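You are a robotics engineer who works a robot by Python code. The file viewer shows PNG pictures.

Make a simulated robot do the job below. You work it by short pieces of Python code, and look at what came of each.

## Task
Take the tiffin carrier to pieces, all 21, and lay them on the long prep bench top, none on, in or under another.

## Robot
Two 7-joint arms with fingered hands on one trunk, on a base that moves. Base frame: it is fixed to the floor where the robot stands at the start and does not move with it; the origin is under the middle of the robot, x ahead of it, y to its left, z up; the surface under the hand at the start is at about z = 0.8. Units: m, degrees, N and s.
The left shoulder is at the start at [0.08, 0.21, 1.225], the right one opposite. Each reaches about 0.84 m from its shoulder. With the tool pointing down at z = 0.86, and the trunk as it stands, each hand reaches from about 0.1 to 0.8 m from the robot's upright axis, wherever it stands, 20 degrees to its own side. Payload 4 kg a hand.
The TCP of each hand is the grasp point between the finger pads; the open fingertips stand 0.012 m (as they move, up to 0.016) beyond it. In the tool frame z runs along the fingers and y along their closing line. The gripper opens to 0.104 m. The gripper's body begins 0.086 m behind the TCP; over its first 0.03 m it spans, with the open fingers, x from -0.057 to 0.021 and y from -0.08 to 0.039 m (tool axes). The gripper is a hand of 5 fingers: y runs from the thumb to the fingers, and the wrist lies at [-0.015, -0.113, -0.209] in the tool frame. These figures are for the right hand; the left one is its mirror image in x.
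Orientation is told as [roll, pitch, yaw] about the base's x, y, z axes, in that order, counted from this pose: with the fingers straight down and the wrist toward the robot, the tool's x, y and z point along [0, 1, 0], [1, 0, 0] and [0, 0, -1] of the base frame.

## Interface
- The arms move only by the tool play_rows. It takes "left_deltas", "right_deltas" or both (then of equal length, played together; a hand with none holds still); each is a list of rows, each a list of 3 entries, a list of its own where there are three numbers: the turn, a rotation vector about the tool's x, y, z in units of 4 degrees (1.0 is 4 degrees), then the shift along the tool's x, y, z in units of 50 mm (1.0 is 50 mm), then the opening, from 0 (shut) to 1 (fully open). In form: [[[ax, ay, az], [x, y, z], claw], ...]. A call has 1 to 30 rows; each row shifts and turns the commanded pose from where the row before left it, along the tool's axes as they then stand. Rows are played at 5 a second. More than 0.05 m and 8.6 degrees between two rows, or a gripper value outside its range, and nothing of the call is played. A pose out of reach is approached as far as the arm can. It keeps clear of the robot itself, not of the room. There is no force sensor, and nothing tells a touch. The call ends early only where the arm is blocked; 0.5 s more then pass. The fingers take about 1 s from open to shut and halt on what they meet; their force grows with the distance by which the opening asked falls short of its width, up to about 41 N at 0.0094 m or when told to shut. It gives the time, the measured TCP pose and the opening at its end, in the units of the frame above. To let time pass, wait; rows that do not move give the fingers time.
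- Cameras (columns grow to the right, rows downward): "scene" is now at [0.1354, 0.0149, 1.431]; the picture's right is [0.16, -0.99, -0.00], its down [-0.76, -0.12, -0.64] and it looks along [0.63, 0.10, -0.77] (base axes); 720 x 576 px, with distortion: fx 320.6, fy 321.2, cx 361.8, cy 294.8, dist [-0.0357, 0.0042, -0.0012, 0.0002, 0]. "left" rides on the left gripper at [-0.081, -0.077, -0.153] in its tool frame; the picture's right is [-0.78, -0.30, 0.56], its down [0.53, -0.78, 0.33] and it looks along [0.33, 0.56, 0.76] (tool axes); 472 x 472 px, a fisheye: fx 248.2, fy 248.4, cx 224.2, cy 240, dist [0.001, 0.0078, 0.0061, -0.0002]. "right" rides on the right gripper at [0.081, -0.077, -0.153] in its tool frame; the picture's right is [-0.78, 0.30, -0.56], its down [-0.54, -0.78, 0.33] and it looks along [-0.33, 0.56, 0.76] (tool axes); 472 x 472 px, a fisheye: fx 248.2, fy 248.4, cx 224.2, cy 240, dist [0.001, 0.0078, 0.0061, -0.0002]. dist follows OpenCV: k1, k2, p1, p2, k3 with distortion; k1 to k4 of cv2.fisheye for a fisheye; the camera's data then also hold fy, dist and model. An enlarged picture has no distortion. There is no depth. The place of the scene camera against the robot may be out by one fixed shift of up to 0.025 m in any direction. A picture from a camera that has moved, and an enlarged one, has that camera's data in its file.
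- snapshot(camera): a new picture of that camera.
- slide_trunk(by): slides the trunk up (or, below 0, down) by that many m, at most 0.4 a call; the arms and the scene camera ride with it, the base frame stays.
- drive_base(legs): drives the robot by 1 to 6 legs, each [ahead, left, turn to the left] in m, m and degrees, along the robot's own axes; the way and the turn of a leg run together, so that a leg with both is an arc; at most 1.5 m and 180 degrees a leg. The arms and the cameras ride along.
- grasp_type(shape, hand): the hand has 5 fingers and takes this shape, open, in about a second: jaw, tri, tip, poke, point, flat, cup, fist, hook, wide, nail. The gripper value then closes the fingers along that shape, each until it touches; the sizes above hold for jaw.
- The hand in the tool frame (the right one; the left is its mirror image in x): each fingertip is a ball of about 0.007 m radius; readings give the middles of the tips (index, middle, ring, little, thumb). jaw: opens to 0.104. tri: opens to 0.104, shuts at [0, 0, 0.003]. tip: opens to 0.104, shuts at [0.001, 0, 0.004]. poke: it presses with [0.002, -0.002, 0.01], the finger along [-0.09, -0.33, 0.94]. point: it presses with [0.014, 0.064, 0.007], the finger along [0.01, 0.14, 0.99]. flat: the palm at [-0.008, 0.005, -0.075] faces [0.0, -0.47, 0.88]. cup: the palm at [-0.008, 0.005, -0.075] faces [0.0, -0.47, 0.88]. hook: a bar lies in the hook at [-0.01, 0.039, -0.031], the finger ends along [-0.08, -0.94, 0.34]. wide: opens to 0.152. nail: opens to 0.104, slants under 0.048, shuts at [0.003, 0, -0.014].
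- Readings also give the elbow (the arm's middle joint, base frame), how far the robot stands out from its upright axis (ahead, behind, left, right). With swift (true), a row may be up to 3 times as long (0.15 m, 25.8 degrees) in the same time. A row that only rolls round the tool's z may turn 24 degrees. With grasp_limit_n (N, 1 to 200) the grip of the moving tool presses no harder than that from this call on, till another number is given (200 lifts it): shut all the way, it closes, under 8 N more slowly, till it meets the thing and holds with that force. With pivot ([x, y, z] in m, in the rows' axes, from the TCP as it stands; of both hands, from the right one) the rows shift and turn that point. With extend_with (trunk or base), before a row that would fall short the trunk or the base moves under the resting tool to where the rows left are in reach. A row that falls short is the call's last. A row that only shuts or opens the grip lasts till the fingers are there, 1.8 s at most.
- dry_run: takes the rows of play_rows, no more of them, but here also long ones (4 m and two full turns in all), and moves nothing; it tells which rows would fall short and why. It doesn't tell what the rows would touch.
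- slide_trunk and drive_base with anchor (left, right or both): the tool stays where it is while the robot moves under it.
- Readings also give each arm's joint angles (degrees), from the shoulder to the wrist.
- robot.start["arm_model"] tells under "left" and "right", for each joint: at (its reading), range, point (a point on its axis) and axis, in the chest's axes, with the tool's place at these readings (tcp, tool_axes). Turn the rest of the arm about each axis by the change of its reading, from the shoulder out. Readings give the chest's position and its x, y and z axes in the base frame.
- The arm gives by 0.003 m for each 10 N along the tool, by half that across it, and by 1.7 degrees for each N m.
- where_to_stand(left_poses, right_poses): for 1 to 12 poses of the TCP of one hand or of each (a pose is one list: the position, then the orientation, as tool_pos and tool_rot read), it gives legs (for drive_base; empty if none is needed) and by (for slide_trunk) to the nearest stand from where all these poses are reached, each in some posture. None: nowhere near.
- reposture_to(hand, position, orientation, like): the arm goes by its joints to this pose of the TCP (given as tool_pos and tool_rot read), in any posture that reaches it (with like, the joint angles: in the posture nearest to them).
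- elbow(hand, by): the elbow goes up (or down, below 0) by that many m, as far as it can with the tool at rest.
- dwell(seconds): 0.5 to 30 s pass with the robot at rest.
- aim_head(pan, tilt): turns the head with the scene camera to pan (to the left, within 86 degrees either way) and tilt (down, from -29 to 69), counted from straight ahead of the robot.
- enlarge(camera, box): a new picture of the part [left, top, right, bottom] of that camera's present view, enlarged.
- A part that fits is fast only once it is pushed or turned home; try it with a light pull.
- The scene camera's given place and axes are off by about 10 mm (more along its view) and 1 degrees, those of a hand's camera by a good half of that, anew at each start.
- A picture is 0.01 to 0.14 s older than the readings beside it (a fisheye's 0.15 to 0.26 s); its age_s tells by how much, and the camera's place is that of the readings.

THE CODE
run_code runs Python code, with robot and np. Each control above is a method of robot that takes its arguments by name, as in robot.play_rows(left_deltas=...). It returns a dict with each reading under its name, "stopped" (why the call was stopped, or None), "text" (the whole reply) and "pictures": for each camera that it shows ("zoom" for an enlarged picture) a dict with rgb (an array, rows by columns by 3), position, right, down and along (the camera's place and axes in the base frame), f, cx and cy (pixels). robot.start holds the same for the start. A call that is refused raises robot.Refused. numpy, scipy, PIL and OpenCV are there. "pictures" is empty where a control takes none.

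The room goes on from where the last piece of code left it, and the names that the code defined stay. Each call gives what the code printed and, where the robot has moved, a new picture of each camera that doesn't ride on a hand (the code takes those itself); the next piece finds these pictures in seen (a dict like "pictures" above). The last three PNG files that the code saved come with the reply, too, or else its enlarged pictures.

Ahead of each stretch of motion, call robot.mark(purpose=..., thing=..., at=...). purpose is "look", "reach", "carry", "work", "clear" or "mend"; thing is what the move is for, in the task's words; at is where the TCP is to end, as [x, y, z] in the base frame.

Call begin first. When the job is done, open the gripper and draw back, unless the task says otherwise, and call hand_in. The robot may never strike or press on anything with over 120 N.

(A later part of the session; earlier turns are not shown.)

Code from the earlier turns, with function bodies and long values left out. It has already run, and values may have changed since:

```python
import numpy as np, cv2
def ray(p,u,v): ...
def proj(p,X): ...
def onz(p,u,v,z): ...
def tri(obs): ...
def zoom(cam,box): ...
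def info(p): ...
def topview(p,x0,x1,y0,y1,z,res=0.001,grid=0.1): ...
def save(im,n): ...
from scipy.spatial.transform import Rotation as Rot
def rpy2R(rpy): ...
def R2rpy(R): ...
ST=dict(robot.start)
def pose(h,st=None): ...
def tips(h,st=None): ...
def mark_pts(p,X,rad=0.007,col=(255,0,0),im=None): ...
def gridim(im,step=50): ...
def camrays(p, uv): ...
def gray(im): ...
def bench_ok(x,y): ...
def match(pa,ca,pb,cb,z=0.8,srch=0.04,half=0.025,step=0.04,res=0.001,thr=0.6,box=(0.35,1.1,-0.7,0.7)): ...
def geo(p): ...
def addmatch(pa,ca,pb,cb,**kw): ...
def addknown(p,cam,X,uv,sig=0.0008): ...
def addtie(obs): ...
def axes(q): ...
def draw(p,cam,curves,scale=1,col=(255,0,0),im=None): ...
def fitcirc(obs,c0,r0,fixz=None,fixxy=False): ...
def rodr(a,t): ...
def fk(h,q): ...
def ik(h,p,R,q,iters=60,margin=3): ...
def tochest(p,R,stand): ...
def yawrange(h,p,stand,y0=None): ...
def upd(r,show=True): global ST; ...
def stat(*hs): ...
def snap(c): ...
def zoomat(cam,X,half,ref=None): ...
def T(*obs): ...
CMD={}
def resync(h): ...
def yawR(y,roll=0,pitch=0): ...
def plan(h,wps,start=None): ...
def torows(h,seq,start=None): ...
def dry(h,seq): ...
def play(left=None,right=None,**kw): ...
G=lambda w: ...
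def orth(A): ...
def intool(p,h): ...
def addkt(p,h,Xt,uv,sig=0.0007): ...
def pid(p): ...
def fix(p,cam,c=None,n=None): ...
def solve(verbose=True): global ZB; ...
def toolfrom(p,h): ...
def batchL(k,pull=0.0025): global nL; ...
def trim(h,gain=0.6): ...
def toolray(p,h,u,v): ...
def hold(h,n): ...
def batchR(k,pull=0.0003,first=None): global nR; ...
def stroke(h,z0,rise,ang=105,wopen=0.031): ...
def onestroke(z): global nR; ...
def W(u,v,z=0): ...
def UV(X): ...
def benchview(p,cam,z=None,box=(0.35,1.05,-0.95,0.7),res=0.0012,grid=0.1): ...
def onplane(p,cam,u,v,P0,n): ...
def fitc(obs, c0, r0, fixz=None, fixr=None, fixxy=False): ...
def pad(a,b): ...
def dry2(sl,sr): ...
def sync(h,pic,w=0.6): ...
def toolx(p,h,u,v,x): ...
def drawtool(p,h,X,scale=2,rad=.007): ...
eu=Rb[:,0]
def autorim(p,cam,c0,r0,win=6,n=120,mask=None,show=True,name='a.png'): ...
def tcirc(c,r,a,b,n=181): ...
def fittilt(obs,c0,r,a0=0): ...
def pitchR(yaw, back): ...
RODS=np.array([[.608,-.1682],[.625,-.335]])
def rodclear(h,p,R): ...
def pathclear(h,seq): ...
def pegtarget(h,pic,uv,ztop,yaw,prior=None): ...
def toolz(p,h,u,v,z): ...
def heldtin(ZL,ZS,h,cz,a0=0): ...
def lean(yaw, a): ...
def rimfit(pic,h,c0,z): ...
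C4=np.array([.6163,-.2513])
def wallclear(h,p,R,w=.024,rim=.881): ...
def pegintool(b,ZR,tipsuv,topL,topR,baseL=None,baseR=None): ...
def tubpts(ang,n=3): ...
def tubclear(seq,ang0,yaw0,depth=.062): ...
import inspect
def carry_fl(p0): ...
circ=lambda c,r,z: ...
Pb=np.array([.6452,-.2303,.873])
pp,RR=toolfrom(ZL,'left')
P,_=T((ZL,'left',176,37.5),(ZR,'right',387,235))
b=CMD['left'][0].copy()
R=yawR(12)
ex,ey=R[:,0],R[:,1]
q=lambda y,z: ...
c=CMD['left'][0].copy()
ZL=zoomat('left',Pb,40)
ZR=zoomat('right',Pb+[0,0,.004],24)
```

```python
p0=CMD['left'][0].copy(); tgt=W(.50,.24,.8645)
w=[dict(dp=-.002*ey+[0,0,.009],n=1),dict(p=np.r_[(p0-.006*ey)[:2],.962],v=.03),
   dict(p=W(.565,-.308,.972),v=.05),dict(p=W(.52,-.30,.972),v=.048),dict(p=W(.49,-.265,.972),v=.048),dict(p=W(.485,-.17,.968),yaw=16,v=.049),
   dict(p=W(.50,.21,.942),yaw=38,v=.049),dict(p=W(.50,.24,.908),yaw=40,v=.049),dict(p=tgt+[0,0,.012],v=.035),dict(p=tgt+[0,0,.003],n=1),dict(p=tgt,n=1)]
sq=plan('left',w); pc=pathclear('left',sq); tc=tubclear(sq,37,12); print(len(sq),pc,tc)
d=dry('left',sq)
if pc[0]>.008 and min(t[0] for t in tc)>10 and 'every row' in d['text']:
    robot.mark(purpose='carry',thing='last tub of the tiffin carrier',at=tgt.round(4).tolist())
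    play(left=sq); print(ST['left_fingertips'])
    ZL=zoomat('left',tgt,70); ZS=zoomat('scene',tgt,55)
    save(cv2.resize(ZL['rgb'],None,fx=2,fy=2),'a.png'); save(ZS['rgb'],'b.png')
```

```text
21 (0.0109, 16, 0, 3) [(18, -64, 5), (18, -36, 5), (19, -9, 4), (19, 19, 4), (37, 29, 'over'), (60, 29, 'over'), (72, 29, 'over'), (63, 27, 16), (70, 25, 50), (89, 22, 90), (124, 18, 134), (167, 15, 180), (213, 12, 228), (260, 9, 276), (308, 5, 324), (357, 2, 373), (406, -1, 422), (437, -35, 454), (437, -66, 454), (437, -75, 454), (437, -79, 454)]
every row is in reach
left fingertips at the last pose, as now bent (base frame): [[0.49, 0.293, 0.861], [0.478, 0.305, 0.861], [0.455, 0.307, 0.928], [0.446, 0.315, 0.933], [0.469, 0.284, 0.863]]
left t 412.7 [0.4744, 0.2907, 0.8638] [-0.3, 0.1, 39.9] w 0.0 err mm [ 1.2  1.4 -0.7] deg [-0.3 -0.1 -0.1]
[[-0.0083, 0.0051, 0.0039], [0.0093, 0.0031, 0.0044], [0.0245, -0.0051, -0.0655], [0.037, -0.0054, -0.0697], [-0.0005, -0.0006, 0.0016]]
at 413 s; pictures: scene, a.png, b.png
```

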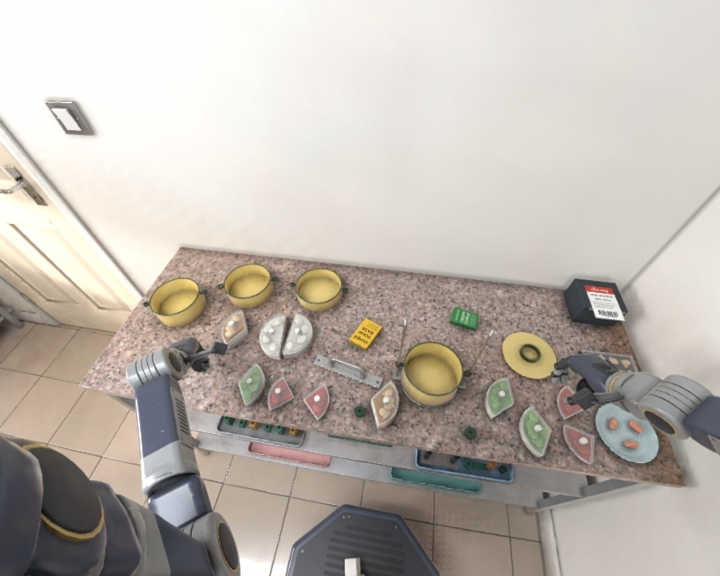

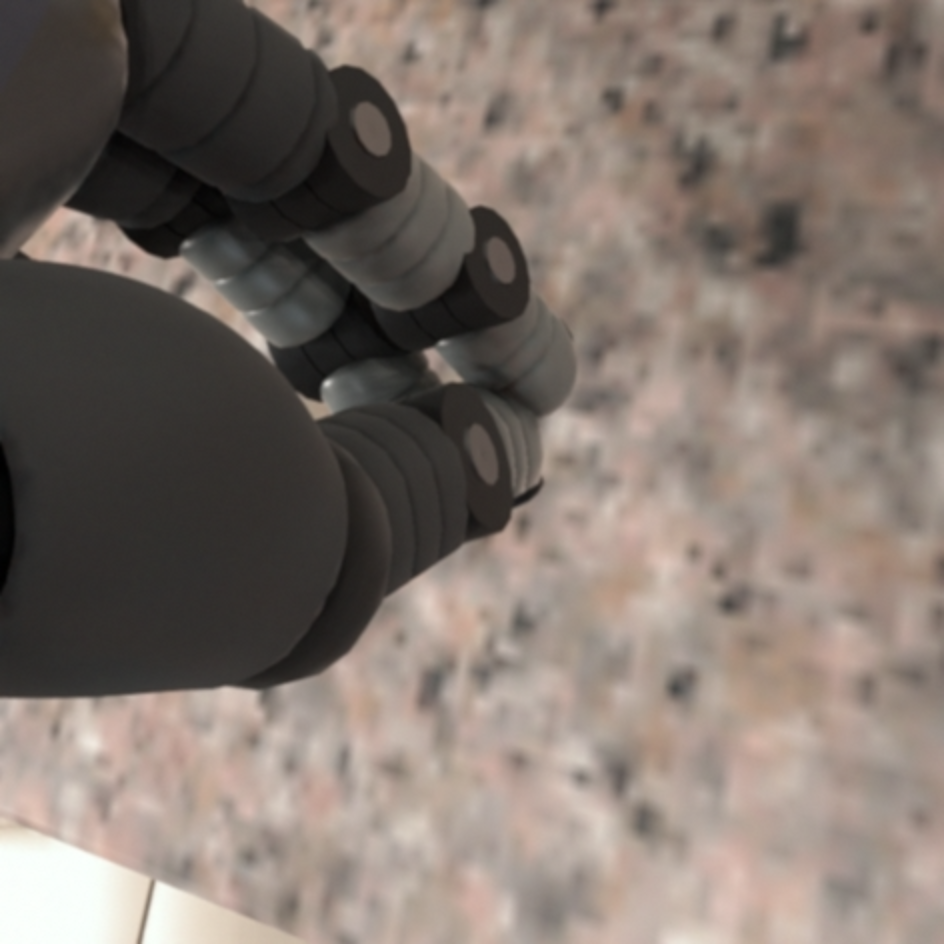

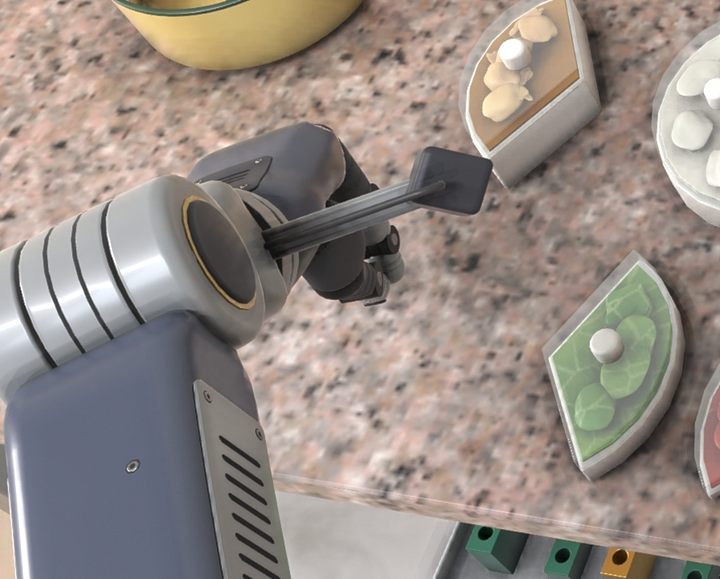

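```python
print(ST['head pan, tilt'],ST['chest position'],ST['trunk travel left (down, up)'],ST['stands out'],ST['robot x, y, heading'])
Z1=zoom('scene',[292,480,412,576]); S=snap('scene')
save(Z1['rgb'],'a.png'); Z2=zoom('scene',[230,320,480,520]); save(Z2['rgb'],'b.png')
Lf=snap('left'); save(cv2.resize(Lf['rgb'],None,fx=2,fy=2),'c.png')
```

```text
[9.2, 50.0] [0.1125, -0.1999, 1.374] [-0.75, 0.09] [0.523, 0.27, 0.516, 0.56] [0.1104, -0.1917, 5.9]
at 413 s; pictures: a.png, b.png, c.png
```

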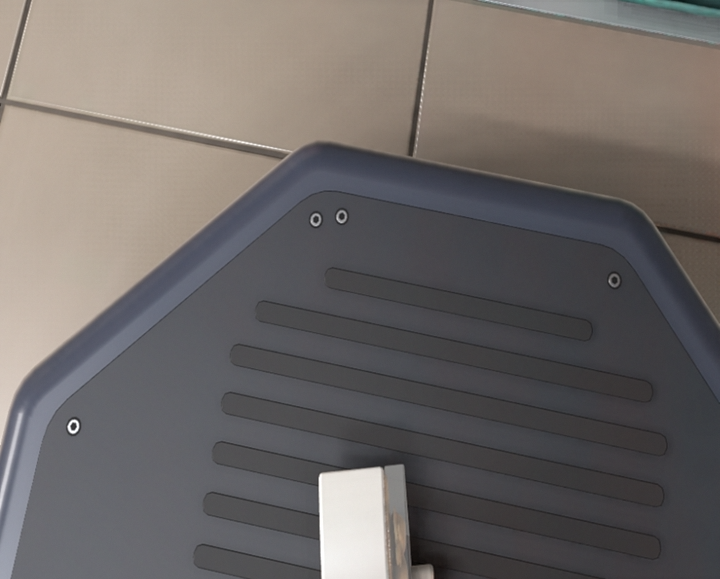

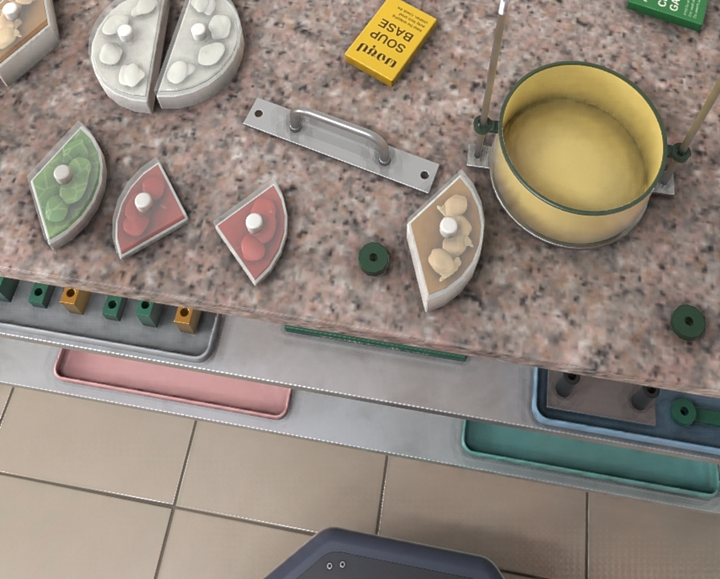

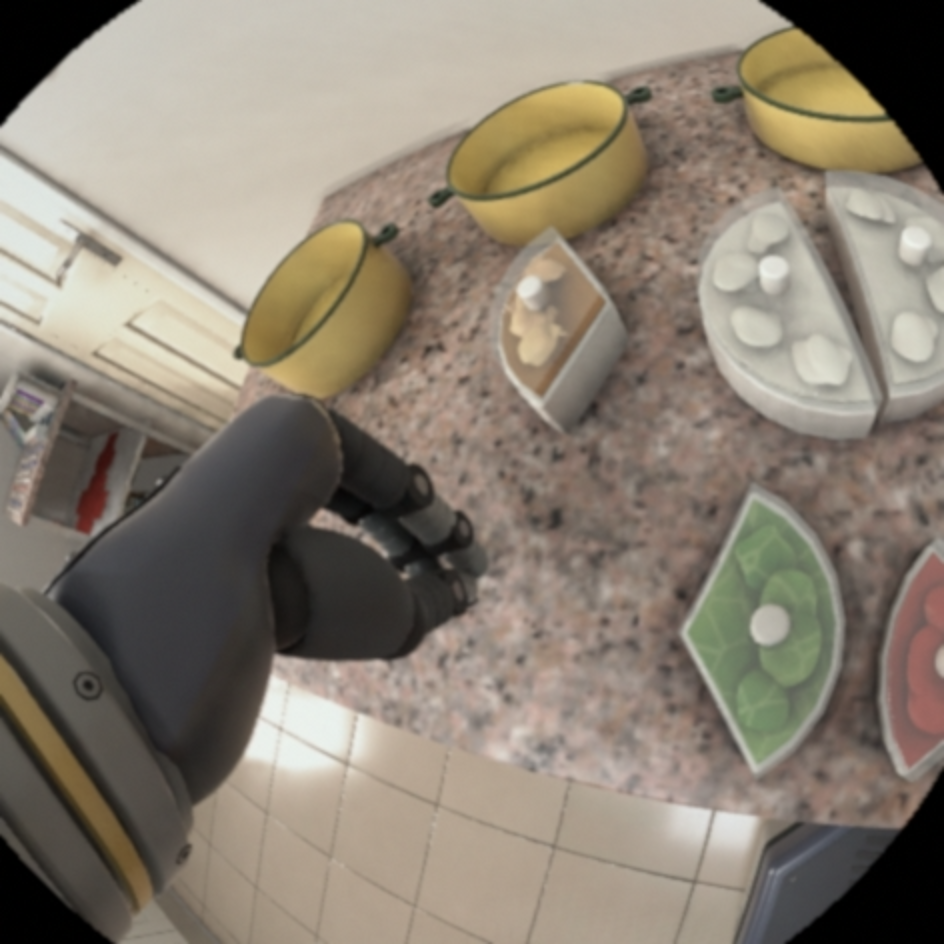

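```python
S_before=snap('scene')
robot.mark(purpose='mend',thing='dropped tub of the tiffin carrier',at=[round(float(x),3) for x in CMD['left'][0]])
r=upd(robot.aim_head(pan=0,tilt=69)); print(r['text'])
S=snap('scene'); save(cv2.resize(S['rgb'],None,fx=1.5,fy=1.5),'a.png')
```

```text
time_s: 413.9
left_tool_pos: [0.4744, 0.2908, 0.8639]
left_tool_rot: [-0.3, 0.1, 39.9]
left_grip_width: 0.0
left_shape: tri
left_fingertips: [[-0.0083, 0.0051, 0.0039], [0.0093, 0.0031, 0.0044], [0.0245, -0.0051, -0.0655], [0.037, -0.0054, -0.0697], [-0.0005, -0.0006, 0.0016]]
left_joint angles: [55.1, 3.2, -15.8, 83.0, 5.4, -49.3, -7.0]
left_elbow: [0.1624, 0.0159, 1.0738]
right_tool_pos: [0.6072, -0.5209, 0.9297]
right_tool_rot: [0.2, -0.1, 15.2]
right_grip_width: 0.0298
right_shape: tri
right_fingertips: [[0.0088, 0.0214, 0.0027], [-0.0089, 0.0208, 0.0036], [-0.0254, -0.0076, -0.0551], [-0.0372, -0.0081, -0.0615], [-0.0006, -0.0226, 0.002]]
right_joint angles: [74.4, 80.4, -132.1, 87.5, 48.3, -13.3, 39.6]
right_elbow: [0.3063, -0.6829, 1.338]
trunk travel left (down, up): [-0.75, 0.09]
robot x, y, heading: [0.1104, -0.1917, 5.9]
stands out: [0.523, 0.27, 0.516, 0.56]
chest position: [0.1126, -0.1999, 1.374]
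chest axes: [[0.9948, 0.1017, -0.0018], [-0.1017, 0.9948, 0.0005], [0.0019, -0.0004, 1.0]]
head pan, tilt: [0.0, 68.7]
at 414 s; pictures: scene, a.png
```

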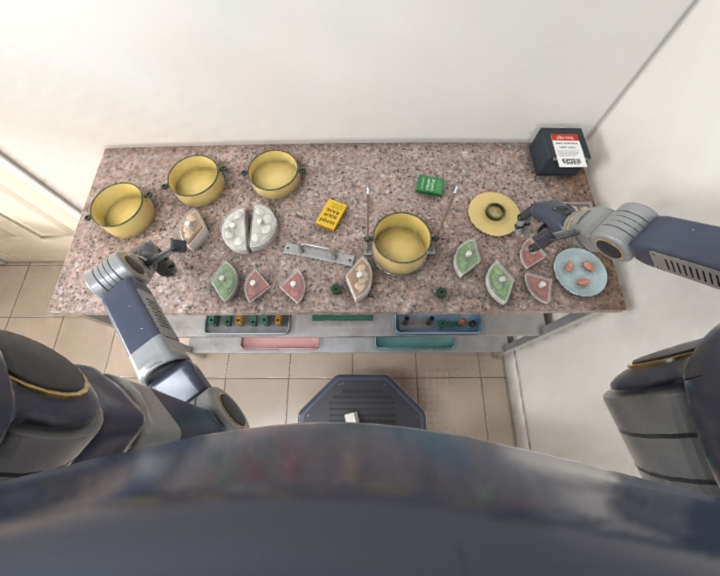

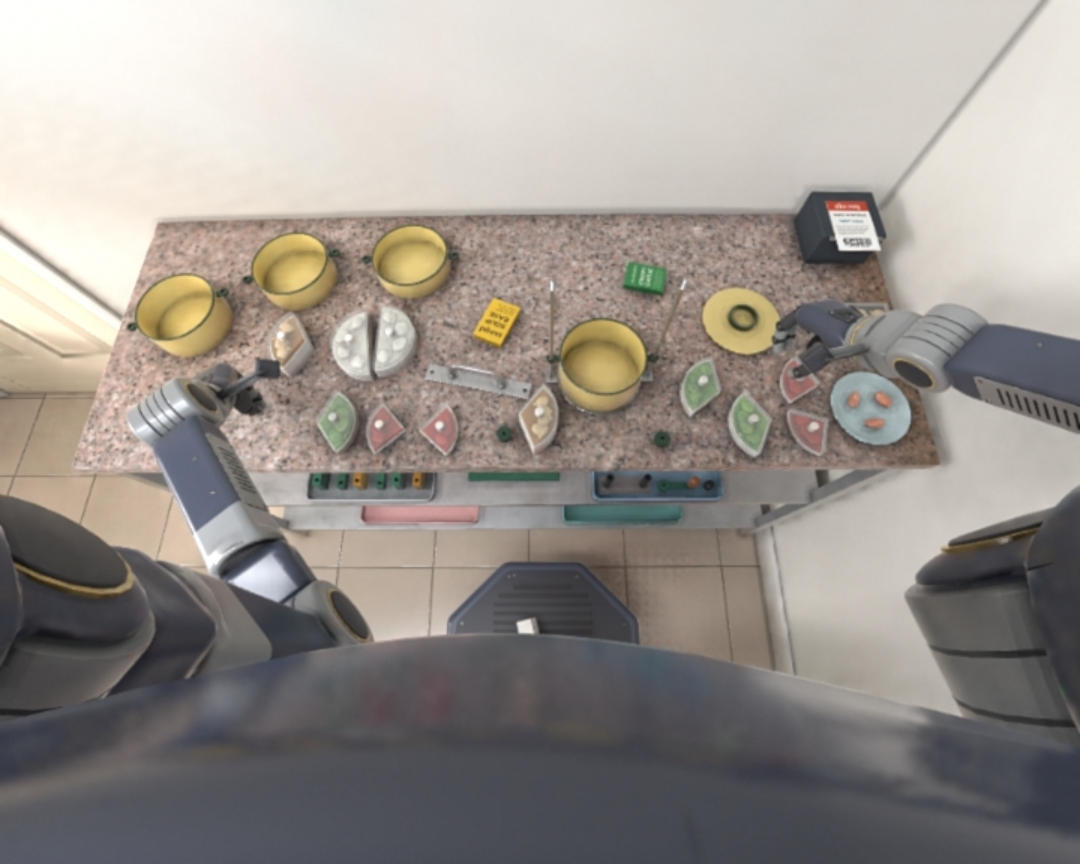

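```python
ZS=zoomat('scene',np.r_[C4,.90],60)
cur=[circ(C4,.0686,.880)]+[np.array([[*r_,.80],[*r_,1.0585]]) for r_ in RODS]
save(draw(ZS,'scene',cur,scale=1.5),'a.png'); save(draw(Z2,'scene',cur,scale=1.5),'b.png')
ZB1=zoom('scene',[292,360,432,440]); save(ZB1['rgb'],'c.png')
rb=np.array([.1104,-.1917]); hd=np.radians(5.9); Rr=np.array([[np.cos(hd),-np.sin(hd)],[np.sin(hd),np.cos(hd)]])
for z in(.1,.15,.2,.25,.3,.35):
    print(z,[np.round(Rr.T@(onz(fix(S,'scene'),*uv,z)[:2]-rb),3).tolist() for uv in[(337,375),(387,375),(299,413),(425,412),(351,413)]])
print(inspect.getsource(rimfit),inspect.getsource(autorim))
```

```text
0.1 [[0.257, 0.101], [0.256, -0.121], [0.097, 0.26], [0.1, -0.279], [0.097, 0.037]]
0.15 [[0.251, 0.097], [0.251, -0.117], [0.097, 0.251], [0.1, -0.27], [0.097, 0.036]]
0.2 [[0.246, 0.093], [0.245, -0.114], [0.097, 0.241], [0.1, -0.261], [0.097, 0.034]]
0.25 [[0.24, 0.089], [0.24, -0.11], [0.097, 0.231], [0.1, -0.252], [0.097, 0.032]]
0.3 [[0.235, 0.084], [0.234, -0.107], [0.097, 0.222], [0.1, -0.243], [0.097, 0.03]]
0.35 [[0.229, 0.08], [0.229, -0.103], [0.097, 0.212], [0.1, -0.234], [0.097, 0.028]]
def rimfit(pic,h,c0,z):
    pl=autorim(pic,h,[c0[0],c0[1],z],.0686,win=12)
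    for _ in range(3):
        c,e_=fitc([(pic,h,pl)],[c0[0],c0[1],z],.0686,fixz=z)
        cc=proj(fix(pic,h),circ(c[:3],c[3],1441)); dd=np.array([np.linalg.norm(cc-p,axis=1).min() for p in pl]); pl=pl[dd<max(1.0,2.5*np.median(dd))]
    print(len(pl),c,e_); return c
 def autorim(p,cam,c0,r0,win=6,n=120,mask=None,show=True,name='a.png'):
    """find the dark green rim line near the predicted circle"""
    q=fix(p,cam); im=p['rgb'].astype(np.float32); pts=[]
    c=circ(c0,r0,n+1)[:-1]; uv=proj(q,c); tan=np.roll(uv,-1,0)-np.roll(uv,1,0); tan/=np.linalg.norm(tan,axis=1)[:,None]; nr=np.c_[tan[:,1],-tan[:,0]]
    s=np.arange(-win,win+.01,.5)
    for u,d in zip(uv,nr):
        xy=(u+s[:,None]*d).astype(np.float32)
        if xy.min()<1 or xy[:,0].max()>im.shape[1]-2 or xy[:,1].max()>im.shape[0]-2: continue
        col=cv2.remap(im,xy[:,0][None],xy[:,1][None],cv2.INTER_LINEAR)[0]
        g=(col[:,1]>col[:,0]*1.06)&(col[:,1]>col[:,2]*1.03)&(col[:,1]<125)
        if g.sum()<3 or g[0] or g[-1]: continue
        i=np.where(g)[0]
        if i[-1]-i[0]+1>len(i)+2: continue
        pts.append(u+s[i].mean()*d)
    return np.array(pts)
at 414 s; pictures: a.png, b.png, c.png
```

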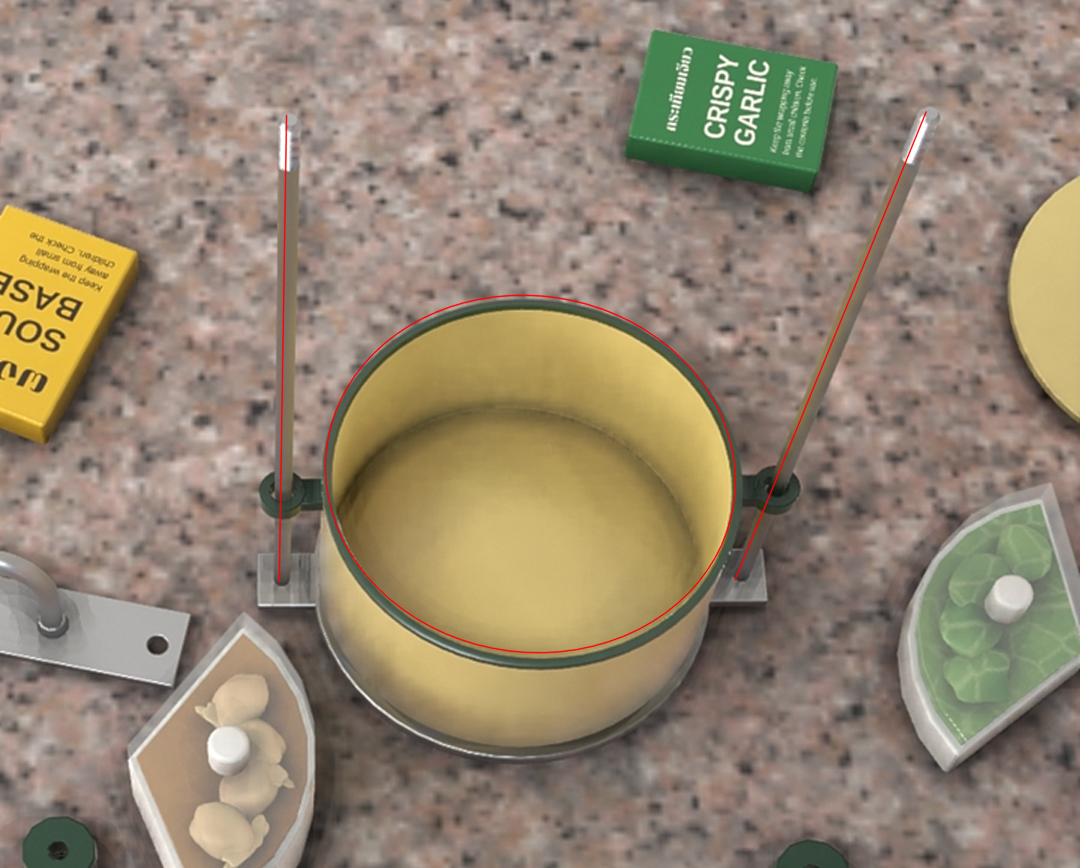

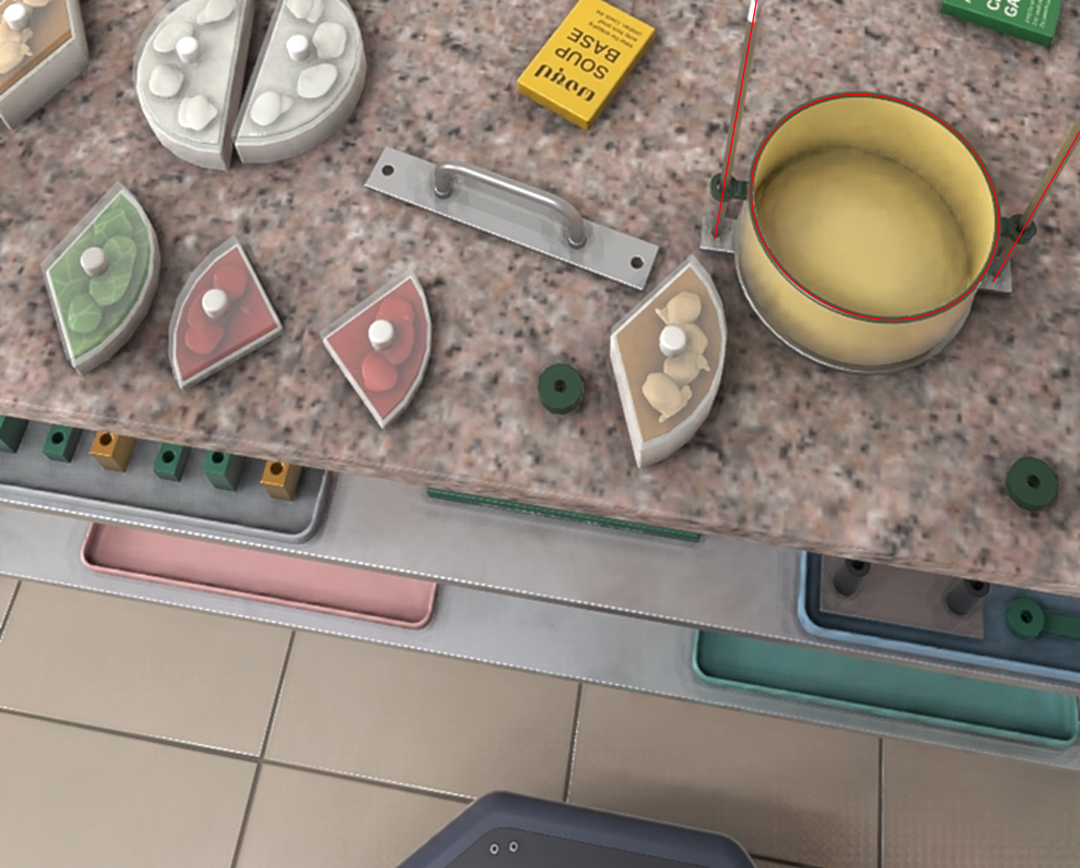

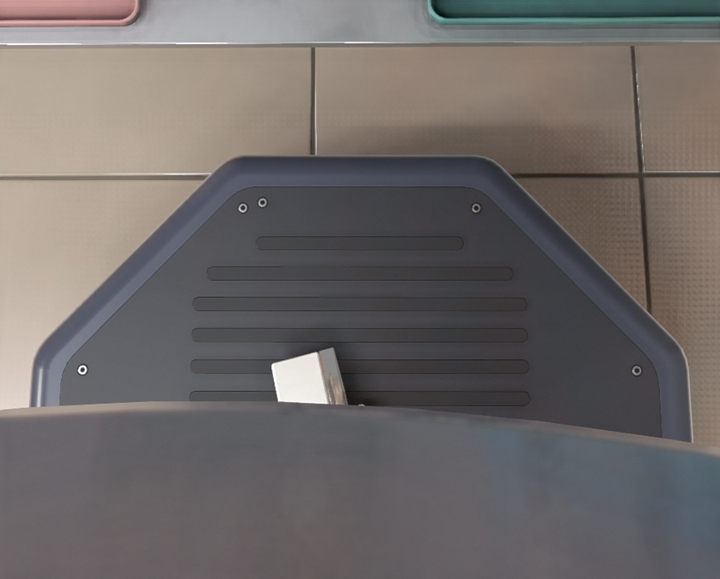

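```python
Rp=pitchR(5.8,21); pin=np.r_[C4,0]-.068*eu+[0,0,.869]; hov=pin+[0,0,.035]; print(UV(pin))
sq=plan('left',[dict(p=W(.495,.20,.915),R=pitchR(36,3),g=G(.012),v=.04),dict(p=W(.49,-.20,.935),R=pitchR(10,19),g=G(.03),v=.048),dict(p=W(.505,-.29,.925),R=Rp,v=.04),dict(p=hov,v=.02),dict(n=1)])
pc=pathclear('left',sq); print(len(sq),pc); d=dry('left',sq)
if pc[0]>.01 and 'every row' in d['text']:
    robot.mark(purpose='reach',thing='bottom tin of the tiffin carrier',at=hov.round(4).tolist())
    play(left=sq,grasp_limit_n=32)
    ZL=zoomat('left',np.r_[C4,.88]-.02*eu,120); c=rimfit(ZL,'left',C4,.880); print(toolfrom(ZL,'left')[0])
    save(draw(ZL,'left',[circ(c[:3],c[3])],scale=2),'a.png')
```

```text
[ 0.5197 -0.3123  0.869 ]
17 (0.0481, 5, 0, 12)
every row is in reach
left fingertips at the last pose, as now bent (base frame): [[0.556, -0.266, 0.902], [0.553, -0.248, 0.902], [0.519, -0.235, 0.963], [0.516, -0.223, 0.968], [0.548, -0.257, 0.902]]
left t 415.7 [0.488, 0.0683, 0.925] [-0.8, -10.4, 24.2] w 0.0231 err mm [-60.6 326.5  21. ] deg [-3.5 10.1 18.1]
numpy/_core/fromnumeric.py:3860: RuntimeWarning: Mean of empty slice.
  return _methods._mean(a, axis=axis, dtype=dtype,
numpy/_core/_methods.py:144: RuntimeWarning: invalid value encountered in scalar divide
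  ret = ret.dtype.type(ret / rcount)
0 [ 0.6163 -0.2513  0.88    0.0686] 0.0
[0.4884 0.0701 0.9241]
Traceback (most recent call last):
  File "code152", line 8, in <module>
    save(draw(ZL,'left',[circ(c[:3],c[3])],scale=2),'a.png')
                         ~~~~^^^^^^^^^^^^
TypeError: <lambda>() missing 1 required positional argument: 'z'
at 416 s; pictures: scene, 744_zoom.png
```

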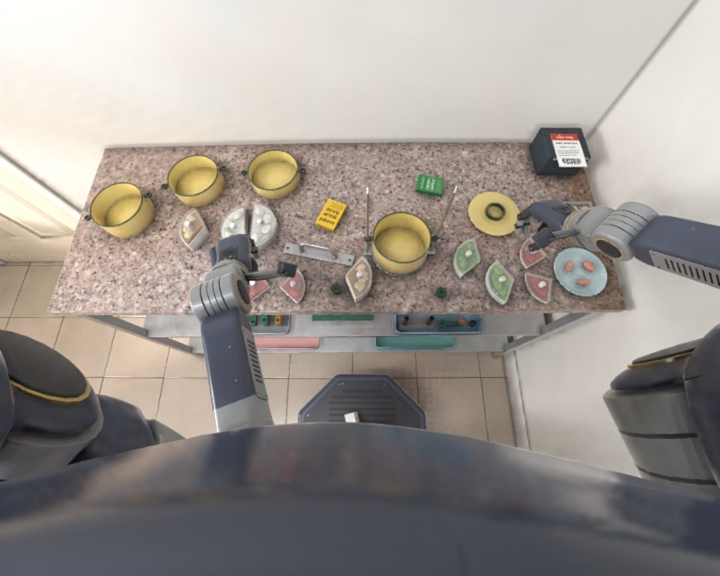

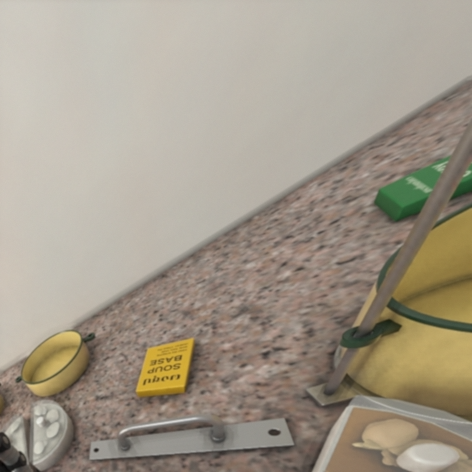

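```python
print(ST['text'])
def circ(c,r,n=81,z=None):
    t=np.linspace(0,2*np.pi,int(n)); return np.c_[c[0]+r*np.cos(t),c[1]+r*np.sin(t),np.full(int(n),c[2] if z is None else z)]
for j in robot.start['arm_model']['left']['joints'] if 'joints' in robot.start['arm_model']['left'] else robot.start['arm_model']['left'].items(): print(j)
```

```text
time_s: 0.0
left_tool_pos: [0.5128, 0.0296, 1.2189]
left_tool_rot: [0.1, 0.1, 0.2]
left_grip_width: 0.1035
left_shape: jaw
left_fingertips: [[-0.0062, 0.0582, 0.0029], [0.0113, 0.0589, 0.0041], [0.0278, 0.0604, 0.0001], [0.0427, 0.0568, -0.0189], [-0.0003, -0.0598, 0.0024]]
left_joint angles: [9.9, 94.7, -50.1, 86.6, 52.2, -115.5, 56.6]
left_elbow: [0.3745, 0.2768, 1.237]
right_tool_pos: [0.4618, -0.3722, 1.2136]
right_tool_rot: [0.1, 0.1, 0.1]
right_grip_width: 0.1035
right_shape: jaw
right_fingertips: [[0.0058, 0.0578, 0.0027], [-0.0103, 0.0592, 0.0039], [-0.0278, 0.0589, 0.0004], [-0.0438, 0.0568, -0.0186], [0.0, -0.0585, 0.0021]]
right_joint angles: [59.2, 81.3, -29.8, 95.3, 64.5, -115.1, 13.9]
right_elbow: [0.2219, -0.4668, 1.1619]
trunk travel left (down, up): [-0.6, 0.24]
robot x, y, heading: [-0.0012, -0.0011, 0.0]
stands out: [0.588, 0.27, 0.346, 0.538]
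chest position: [0.0031, -0.0017, 1.225]
chest axes: [[1.0, 0.0, -0.0028], [0.0, 1.0, 0.001], [0.0028, -0.001, 1.0]]
head pan, tilt: [9.2, 50.0]
('at', [9.86, 94.7, -50.12, 86.56, 52.22, -115.48, 56.61])
('range', [[-107.0, 107.0], [-66.0, 124.0], [-147.0, 147.0], [2.0, 147.0], [-164.0, 164.0], [-115.0, 115.0], [-172.0, 172.0]])
('point', [[0.0764, 0.2113, 0.0701], [0.0766, 0.2113, 0.0001], [0.1649, 0.2266, 0.0077], [0.3695, 0.2778, 0.0126], [0.3631, 0.2012, 0.0735], [0.391, 0.0476, 0.2049], [0.4333, 0.0476, 0.1491]])
('axis', [[-0.0028, 0.001, 1.0], [0.1712, -0.9852, 0.0015], [-0.9817, -0.1707, -0.0845], [0.1738, -0.6217, -0.7637], [-0.1365, 0.7528, -0.6439], [-0.6643, -0.5518, -0.5042], [-0.6047, 0.0001, 0.7965]])
('slides', [False, False, False, False, False, False, False])
('tcp', [0.5052, 0.0325, -0.0039])
('tool_axes', [[-0.0013, 1.0, -0.0012], [1.0, 0.0013, 0.0036], [0.0036, -0.0012, -1.0]])
at 416 s; pictures: none, as the robot has not moved
```

```python
def upd(r,show=True):
    global LAST
    LAST=r
    for k,v in r.items():
        if k not in('pictures','text'): ST[k]=v
    if r.get('stopped'): print('STOPPED:',r['stopped'])
    return r
def play(left=None,right=None,**kw):
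    seqs={h:list(s) for h,s in(('left',left),('right',right)) if s}
    n=max(len(s) for s in seqs.values())
    for h,s in seqs.items(): s+= [s[-1]]*(n-len(s))
    for i in range(0,n,30):
        a={h+'_deltas':torows(h,s[i:i+30]) for h,s in seqs.items()}
        r=upd(robot.play_rows(**a,**kw))
        for h,s in seqs.items(): CMD[h]=list(s[i:i+30][-1])
        short=any(np.linalg.norm(pose(h)[0]-CMD[h][0])>.012 for h in seqs)
        if r.get('stopped') or short:
            print(r['text']); 
            for h in seqs: resync(h)
            return False
    for h in seqs:
        p,R=pose(h); print(h,'t',ST['time_s'],ST[h+'_tool_pos'],ST[h+'_tool_rot'],'w',ST[h+'_grip_width'],'err mm',np.round((p-CMD[h][0])*1000,1),'deg',np.round(np.degrees(Rot.from_matrix(R@CMD[h][1].T).as_rotvec()),1))
    return True
print({k:v for k,v in ST.items() if k not in('pictures','text','arm_model')})
for i,(p,R_,g) in enumerate(sq[:9]): print(i,p.round(4),np.round(R2rpy(R_),1),g)
resync('left')
sq2=plan('left',[dict(p=W(.49,-.20,.935),R=pitchR(10,19),g=G(.03),v=.04),dict(p=W(.505,-.29,.925),R=Rp,v=.04),dict(p=hov,v=.02),dict(n=1)])
d=dry('left',sq2)
```

```text
{'stopped': None, 'time_s': 415.7, 'left_tool_pos': [0.488, 0.0683, 0.925], 'left_tool_rot': [-0.8, -10.4, 24.2], 'left_grip_width': 0.0231, 'left_shape': 'tri', 'left_fingertips': [[-0.0091, 0.018, 0.0041], [0.009, 0.0177, 0.0045], [0.0246, -0.0071, -0.0549], [0.0368, -0.0083, -0.0622], [-0.0005, -0.0197, 0.0019]], 'left_joint angles': [52.0, -28.6, -33.7, 108.8, -12.1, -37.2, -3.3], 'left_elbow': [0.0751, -0.1132, 1.1221], 'right_tool_pos': [0.606, -0.5208, 0.9301], 'right_tool_rot': [0.2, -0.1, 15.2], 'right_grip_width': 0.0298, 'right_shape': 'tri', 'right_fingertips': [[0.0088, 0.0214, 0.0027], [-0.0089, 0.0208, 0.0036], [-0.0254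, -0.0076, -0.0551], [-0.0372, -0.0081, -0.0615], [-0.0006, -0.0226, 0.002]], 'right_joint angles': [74.4, 80.5, -132.1, 87.5, 48.3, -13.4, 39.7], 'right_elbow': [0.3098, -0.6824, 1.3389], 'trunk travel left (down, up)': [-0.75, 0.09], 'robot x, y, heading': [0.1104, -0.1917, 5.9], 'stands out': [0.523, 0.27, 0.299, 0.561], 'chest position': [0.1124, -0.2004, 1.3736], 'chest axes': [[0.9948, 0.1017, -0.0017], [-0.1017, 0.9948, 0.0009], [0.0018, -0.0007, 1.0]], 'head pan, tilt': [0.0, 68.7], "left joints allow a turn about the tool's z of": [290.0, 0.0], "right joints allow a turn about the tool's z of": [180.0, -10.0], 'left hand out of reach, approached as far as the arm can': "row 7 (row 7: the arm would meet the robot's body; short by 0.04 m and 3.0 degrees)"}
0 [0.4727 0.2691 0.8898] [-0.  -1.5 38. ] 0.057692307692307696
1 [0.4723 0.249  0.915 ] [ 0. -3. 36.] 0.11538461538461539
2 [0.4762 0.2047 0.9172] [-0.4 -4.8 33.2] 0.13461538461538464
3 [0.4801 0.1605 0.9194] [-0.6 -6.5 30.3] 0.15384615384615385
4 [0.4841 0.1162 0.9217] [-0.8 -8.3 27.5] 0.17307692307692307
5 [0.488  0.0719 0.9239] [ -0.9 -10.1  24.6] 0.19230769230769232
6 [0.4919 0.0276 0.9261] [ -0.9 -11.9  21.7] 0.21153846153846156
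7 [ 0.4959 -0.0166  0.9283] [ -0.8 -13.7  18.9] 0.23076923076923078
8 [ 0.4998 -0.0609  0.9306] [ -0.7 -15.5  15.9] 0.25
left hand would fall short: row 1, 2, 3, 4, 5, 6, 7 (row 1: the arm would meet the robot's body; short by 0.037 m and 3.0 degrees; another posture of the arm reaches the last pose; with extend_with the robot looks for a place from which the rows are in reach)
left fingertips at the last pose, as now bent (base frame): [[0.569, -0.265, 0.908], [0.568, -0.247, 0.908], [0.522, -0.236, 0.954], [0.517, -0.224, 0.96], [0.533, -0.26, 0.896]]
at 416 s; pictures: scene
```

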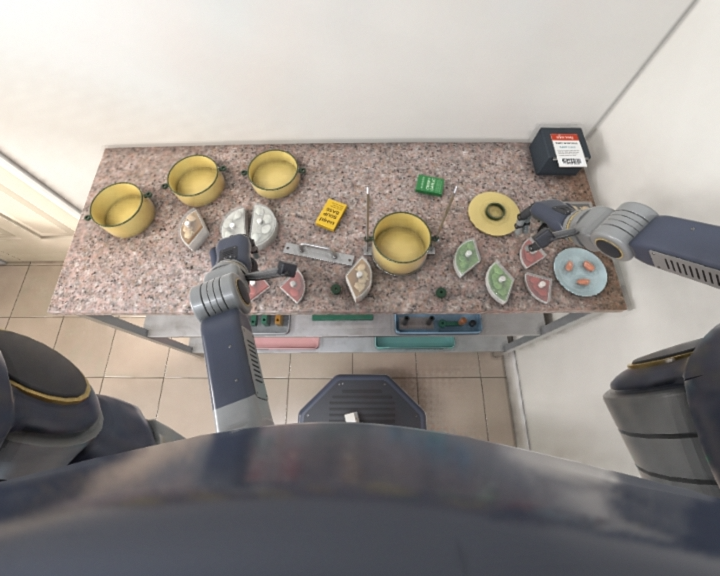

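```python
from scipy.optimize import least_squares
AM=robot.start['arm_model']
def fk(h,q,chest=None,pts=False):
    m=AM[h]; R=np.eye(3); t=np.zeros(3); P=[]
    for a0,pt,ax,a in zip(m['at'],m['point'],m['axis'],q):
        pt=np.array(pt); ax=np.array(ax)/np.linalg.norm(ax); P.append(R@pt+t)
        Rj=Rot.from_rotvec(ax*np.radians(a-a0)).as_matrix(); t=t+R@(pt-Rj@pt); R=R@Rj
    p=R@np.array(m['tcp'])+t; Rt=R@orth(np.array(m['tool_axes']).T)
    cp,CA=chest or (np.array(ST['chest position']),orth(np.array(ST['chest axes']).T))
    return (cp+CA@p,CA@Rt,cp+np.array(P)@CA.T) if pts else (cp+CA@p,CA@Rt)
def ik(h,p,R,q0,elb=None,chest=None,wq=1e-5,we=.02):
    rg=np.array(AM[h]['range'])
    def f(q):
        a,B,P=fk(h,q,chest,True); r=[a-p,0.2*Rot.from_matrix(B@R.T).as_rotvec(),wq*(q-q0)]
        if elb is not None: r.append(we*(P[3]-elb))
        return np.concatenate(r)
    s=least_squares(f,np.clip(q0,rg[:,0]+3.1,rg[:,1]-3.1),bounds=(rg[:,0]+3,rg[:,1]-3)); return s.x,np.linalg.norm(s.fun[:6])
q0=np.array(ST['left_joint angles']); a,B,P=fk('left',q0,pts=True); print(a,R2rpy(B),P.round(3))
pm=W(.49,-.17,.965); Rm=pitchR(10,19)
for elb in([.25,.10,1.1],[.3,.15,1.15],[.3,.2,1.2],[.22,.05,1.08]):
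    q1,e=ik('left',pm,Rm,q0,elb=np.array(elb)); a,B,P=fk('left',q1,pts=True); print(q1.round(1),round(e,4),P[3].round(3))
    print('   ',[UV(fk('left',q0+(q1-q0)*s)[0]).round(3).tolist() for s in np.linspace(0,1,6)])
```

```text
[0.4857 0.0706 0.9249] [ -0.9727 -10.5365  24.2571] [[ 0.167  0.018  1.444]
 [ 0.167  0.018  1.374]
 [ 0.144 -0.019  1.295]
 [ 0.074 -0.11   1.118]
 [ 0.159 -0.063  1.129]
 [ 0.342  0.026  1.11 ]
 [ 0.389  0.046  1.062]]
[-104.   -16.1   43.5  105.   -41.7  -72.6   73.6] 0.0 [0.168 0.116 1.09 ]
    [[0.49, 0.021, 0.925], [0.449, -0.008, 0.893], [0.44, -0.017, 0.887], [0.46, -0.038, 0.901], [0.485, -0.09, 0.929], [0.49, -0.17, 0.965]]
[-104.   -16.1   43.5  105.   -41.7  -72.6   73.6] 0.0001 [0.168 0.116 1.09 ]
    [[0.49, 0.021, 0.925], [0.449, -0.008, 0.893], [0.44, -0.017, 0.887], [0.46, -0.038, 0.901], [0.485, -0.09, 0.929], [0.49, -0.17, 0.965]]
[-104.   -16.1   43.4  105.   -41.7  -72.5   73.6] 0.0001 [0.168 0.116 1.09 ]
    [[0.49, 0.021, 0.925], [0.449, -0.008, 0.893], [0.44, -0.017, 0.887], [0.459, -0.038, 0.9], [0.485, -0.09, 0.929], [0.49, -0.17, 0.965]]
[-75.4 -11.6  21.9 105.  -45.8 -67.   67.4] 0.0 [0.133 0.088 1.084]
    [[0.49, 0.021, 0.925], [0.466, -0.007, 0.904], [0.462, -0.025, 0.9], [0.475, -0.054, 0.912], [0.49, -0.102, 0.935], [0.49, -0.17, 0.965]]
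at 416 s; pictures: none, as the robot has not moved
```

```python
def ikfix(h,p,R,q0,j,val,chest=None):
    rg=np.array(AM[h]['range'])
    def f(q):
        a,B=fk(h,q,chest); return np.r_[a-p,0.2*Rot.from_matrix(B@R.T).as_rotvec(),1e-3*(q[j]-val)]
    s=least_squares(f,np.clip(q0,rg[:,0]+3.1,rg[:,1]-3.1),bounds=(rg[:,0]+3,rg[:,1]-3)); return s.x,np.linalg.norm(s.fun)
for pm in(W(.49,-.17,.98),W(.495,-.28,.97)):
  print(UV(pm))
  for v in(20,30,40,50,60):
    q1,e=ikfix('left',pm,Rp,np.array([50,v,-100,100,40,-40,40.]),1,v); a,B,P=fk('left',q1,pts=True); print(q1.round(1),round(e,4),P[3].round(3))
    print('   ',[UV(fk('left',q0+(q1-q0)*s)[0]).round(3).tolist() for s in np.linspace(0,1,6)])
```

```text
[ 0.49 -0.17  0.98]
[  74.9   20.  -136.9  108.4  -40.7  -70.7   72.8] 0.0 [0.173 0.135 1.097]
    [[0.49, 0.021, 0.925], [0.559, -0.043, 0.984], [0.585, -0.102, 1.026], [0.577, -0.149, 1.038], [0.543, -0.174, 1.02], [0.49, -0.17, 0.98]]
[  53.8   30.  -127.3  108.4  -34.   -78.8   83.7] 0.0 [0.235 0.164 1.12 ]
    [[0.49, 0.021, 0.925], [0.558, -0.051, 0.983], [0.578, -0.121, 1.023], [0.563, -0.172, 1.032], [0.529, -0.19, 1.013], [0.49, -0.17, 0.98]]
[  41.    40.  -125.7  108.4  -26.5  -85.    94.5] 0.0 [0.294 0.176 1.152]
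    [[0.49, 0.021, 0.925], [0.561, -0.062, 0.987], [0.574, -0.143, 1.026], [0.551, -0.197, 1.031], [0.515, -0.207, 1.009], [0.49, -0.17, 0.98]]
[  30.6   50.  -127.3  108.4  -18.1  -89.7  106. ] 0.0 [0.349 0.171 1.19 ]
    [[0.49, 0.021, 0.925], [0.565, -0.075, 0.993], [0.57, -0.17, 1.033], [0.535, -0.226, 1.031], [0.498, -0.225, 1.003], [0.49, -0.17, 0.98]]
[  20.7   60.  -130.9  108.4   -8.5  -92.7  118.5] 0.0 [0.399 0.15  1.235]
    [[0.49, 0.021, 0.925], [0.569, -0.093, 1.001], [0.561, -0.204, 1.04], [0.51, -0.26, 1.03], [0.474, -0.243, 0.994], [0.49, -0.17, 0.98]]
[ 0.495 -0.28   0.97 ]
[  5.5  20.  -84.4  90.9 -37.2 -82.7  82.1] 0.0 [0.262 0.057 1.091]
    [[0.49, 0.021, 0.925], [0.522, -0.063, 0.932], [0.527, -0.139, 0.938], [0.517, -0.199, 0.943], [0.504, -0.244, 0.952], [0.495, -0.28, 0.97]]
[  5.7  30.  -94.5  90.9 -28.1 -88.1  90.5] 0.0 [0.312 0.067 1.115]
    [[0.49, 0.021, 0.925], [0.531, -0.075, 0.941], [0.533, -0.161, 0.95], [0.515, -0.223, 0.953], [0.498, -0.259, 0.956], [0.495, -0.28, 0.97]]
[   3.1   40.  -102.4   90.9  -18.1  -92.    99.8] 0.0 [0.358 0.067 1.147]
    [[0.49, 0.021, 0.925], [0.539, -0.088, 0.95], [0.536, -0.185, 0.962], [0.508, -0.248, 0.961], [0.488, -0.274, 0.957], [0.495, -0.28, 0.97]]
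[  -1.    50.  -109.8   90.9   -7.2  -94.3  110. ] 0.0 [0.399 0.056 1.186]
    [[0.49, 0.021, 0.925], [0.547, -0.103, 0.959], [0.534, -0.214, 0.974], [0.493, -0.277, 0.967], [0.472, -0.289, 0.955], [0.495, -0.28, 0.97]]
[  -6.3   60.  -117.5   90.9    4.4  -94.6  120.9] 0.0 [0.432 0.033 1.232]
    [[0.49, 0.021, 0.925], [0.553, -0.121, 0.97], [0.526, -0.248, 0.987], [0.468, -0.308, 0.97], [0.449, -0.304, 0.949], [0.495, -0.28, 0.97]]
at 416 s; pictures: none, as the robot has not moved
```

```python
pm=W(.475,-.295,.955)
q1,e=ikfix('left',pm,Rp,np.array([5.5,22,-86,91,-37,-83,82.]),1,24); print(q1.round(1),e)
path=[(*fk('left',q0+(q1-q0)*s),0) for s in np.linspace(0,1,21)]
pc=pathclear('left',path); print(pc,[UV(p[0]).round(3).tolist() for p in path[::4]])
if pc[0]>.035 and min(p[0][2] for p in path)>.915:
    robot.mark(purpose='reach',thing='bottom tin of the tiffin carrier',at=hov.round(4).tolist())
    r=upd(robot.reposture_to(hand='left',position=pm.round(4).tolist(),orientation=np.round(R2rpy(Rp),2).tolist(),like=q1.round(1).tolist())); print(r['text'])
    resync('left')
    if np.linalg.norm(CMD['left'][0]-pm)<.01:
        play(left=plan('left',[dict(p=hov+[-.005,0,.012],R=Rp,g=G(.03),v=.035),dict(p=hov,v=.02),dict(n=1)]))
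        ZL=zoomat('left',np.r_[C4,.88]-.02*eu,120); c=rimfit(ZL,'left',C4,.880); print(toolfrom(ZL,'left')[0])
        save(draw(ZL,'left',[circ(c[:3],c[3])],scale=2),'a.png')
```

```text
[ -0.1  24.  -88.5  87.6 -34.  -87.2  90.1] 3.2535238394007365e-12
(0.0296, 2, 0, 11) [[0.49, 0.021, 0.925], [0.521, -0.076, 0.93], [0.518, -0.16, 0.932], [0.499, -0.222, 0.932], [0.482, -0.263, 0.936], [0.475, -0.295, 0.955]]
at 416 s; pictures: none, as the robot has not moved
```

```python
best=None
for u_ in(.45,.465):
  for v_ in(-.27,-.295):
    for j2 in(14,17,20):
        pm=W(u_,v_,.955); q1,e=ikfix('left',pm,Rp,np.array([5.5,22,-86,91,-37,-83,82.]),1,j2)
        path=[(*fk('left',q0+(q1-q0)*s),0) for s in np.linspace(0,1,21)]; pc=pathclear('left',path); zmin=min(p[0][2] for p in path)
        print(u_,v_,j2,q1.round(0),round(e,4),pc[0],round(zmin,3),fk('left',q1,pts=True)[2][3].round(3))
        if e<1e-4 and zmin>.918 and j2>=17 and (best is None or pc[0]>best[0]): best=(pc[0],pm,q1)
print(best)
_,pm,q1=best
if best[0]>.035:
    robot.mark(purpose='reach',thing='bottom tin of the tiffin carrier',at=hov.round(4).tolist())
    r=upd(robot.reposture_to(hand='left',position=pm.round(4).tolist(),orientation=np.round(R2rpy(Rp),2).tolist(),like=q1.round(1).tolist())); print(r['text'])
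    resync('left')
    if np.linalg.norm(CMD['left'][0]-pm)<.01:
        play(left=plan('left',[dict(p=hov+[-.005,0,.012],R=Rp,g=G(.03),v=.035),dict(p=hov,v=.02),dict(n=1)]))
        ZL=zoomat('left',np.r_[C4,.88]-.02*eu,120); c=rimfit(ZL,'left',C4,.880); print(toolfrom(ZL,'left')[0])
        save(draw(ZL,'left',[circ(c[:3],c[3])],scale=2),'a.png')
```

```text
0.45 -0.27 14 [  18.   14. -100.   94.  -44.  -84.   85.] 0.0 0.0366 0.925 [0.229 0.066 1.084]
0.45 -0.27 17 [  16.   17. -101.   94.  -41.  -86.   87.] 0.0 0.0346 0.925 [0.245 0.069 1.088]
0.45 -0.27 20 [  14.   20. -102.   94.  -38.  -88.   90.] 0.0 0.0331 0.925 [0.261 0.072 1.093]
0.45 -0.295 14 [ -2.  14. -81.  89. -44. -85.  85.] 0.0 0.0471 0.922 [0.236 0.042 1.082]
0.45 -0.295 17 [ -1.  17. -85.  89. -41. -87.  87.] 0.0 0.0432 0.925 [0.251 0.045 1.087]
0.45 -0.295 20 [ -0.  20. -89.  89. -38. -89.  90.] 0.0 0.0406 0.925 [0.267 0.047 1.092]
0.465 -0.27 14 [ 16.  14. -95.  93. -43. -82.  83.] 0.0 0.0334 0.925 [0.229 0.064 1.083]
0.465 -0.27 17 [ 15.  17. -97.  93. -41. -84.  85.] 0.0 0.0317 0.925 [0.245 0.068 1.088]
0.465 -0.27 20 [ 14.  20. -99.  93. -38. -86.  88.] 0.0 0.0297 0.925 [0.26  0.071 1.093]
0.465 -0.295 14 [ -4.  14. -77.  88. -44. -83.  83.] 0.0 0.0426 0.919 [0.235 0.04  1.082]
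0.465 -0.295 17 [ -1.  17. -82.  88. -41. -85.  86.] 0.0 0.0391 0.924 [0.251 0.044 1.086]
0.465 -0.295 20 [ -0.  20. -86.  88. -38. -87.  88.] 0.0 0.0363 0.925 [0.266 0.047 1.092]
(0.0432, array([ 0.4775, -0.248 ,  0.955 ]), array([ -0.7427,  17.    , -85.4157,  89.3772, -40.8966, -87.1378,
        87.3056]))
time_s: 417.9
left_tool_pos: [0.4785, -0.2478, 0.9552]
left_tool_rot: [0.1, -21.0, 6.0]
left_grip_width: 0.0232
left_shape: tri
left_fingertips: [[-0.0091, 0.018, 0.0041], [0.009, 0.0177, 0.0045], [0.0246, -0.0071, -0.0549], [0.0368, -0.0083, -0.0622], [-0.0005, -0.0197, 0.0019]]
left_joint angles: [0.3, 16.7, -86.8, 89.9, -41.4, -87.7, 87.6]
left_elbow: [0.2501, 0.0464, 1.0843]
right_tool_pos: [0.6065, -0.5226, 0.9301]
right_tool_rot: [0.2, -0.1, 15.2]
right_grip_width: 0.0298
right_shape: tri
right_fingertips: [[0.0088, 0.0214, 0.0027], [-0.0089, 0.0208, 0.0036], [-0.0254, -0.0076, -0.0551], [-0.0372, -0.0081, -0.0615], [-0.0006, -0.0226, 0.002]]
right_joint angles: [74.5, 80.4, -132.0, 87.6, 48.2, -13.5, 39.7]
right_elbow: [0.3043, -0.6823, 1.3351]
trunk travel left (down, up): [-0.75, 0.09]
robot x, y, heading: [0.1104, -0.1917, 5.9]
stands out: [0.523, 0.27, 0.278, 0.562]
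chest position: [0.1138, -0.2018, 1.3741]
chest axes: [[0.9948, 0.1017, -0.0018], [-0.1017, 0.9948, 0.0016], [0.0019, -0.0014, 1.0]]
head pan, tilt: [0.0, 68.8]
left t 419.2 [0.5467, -0.2587, 0.904] [-0.1, -20.8, 5.6] w 0.0311 err mm [-1.9 -0.5  0. ] deg [-0.1  0.2 -0.2]
48 [ 0.6109 -0.2535  0.88    0.0662] 0.0005
[ 0.5472 -0.2581  0.9039]
at 419 s; pictures: scene, a.png
```

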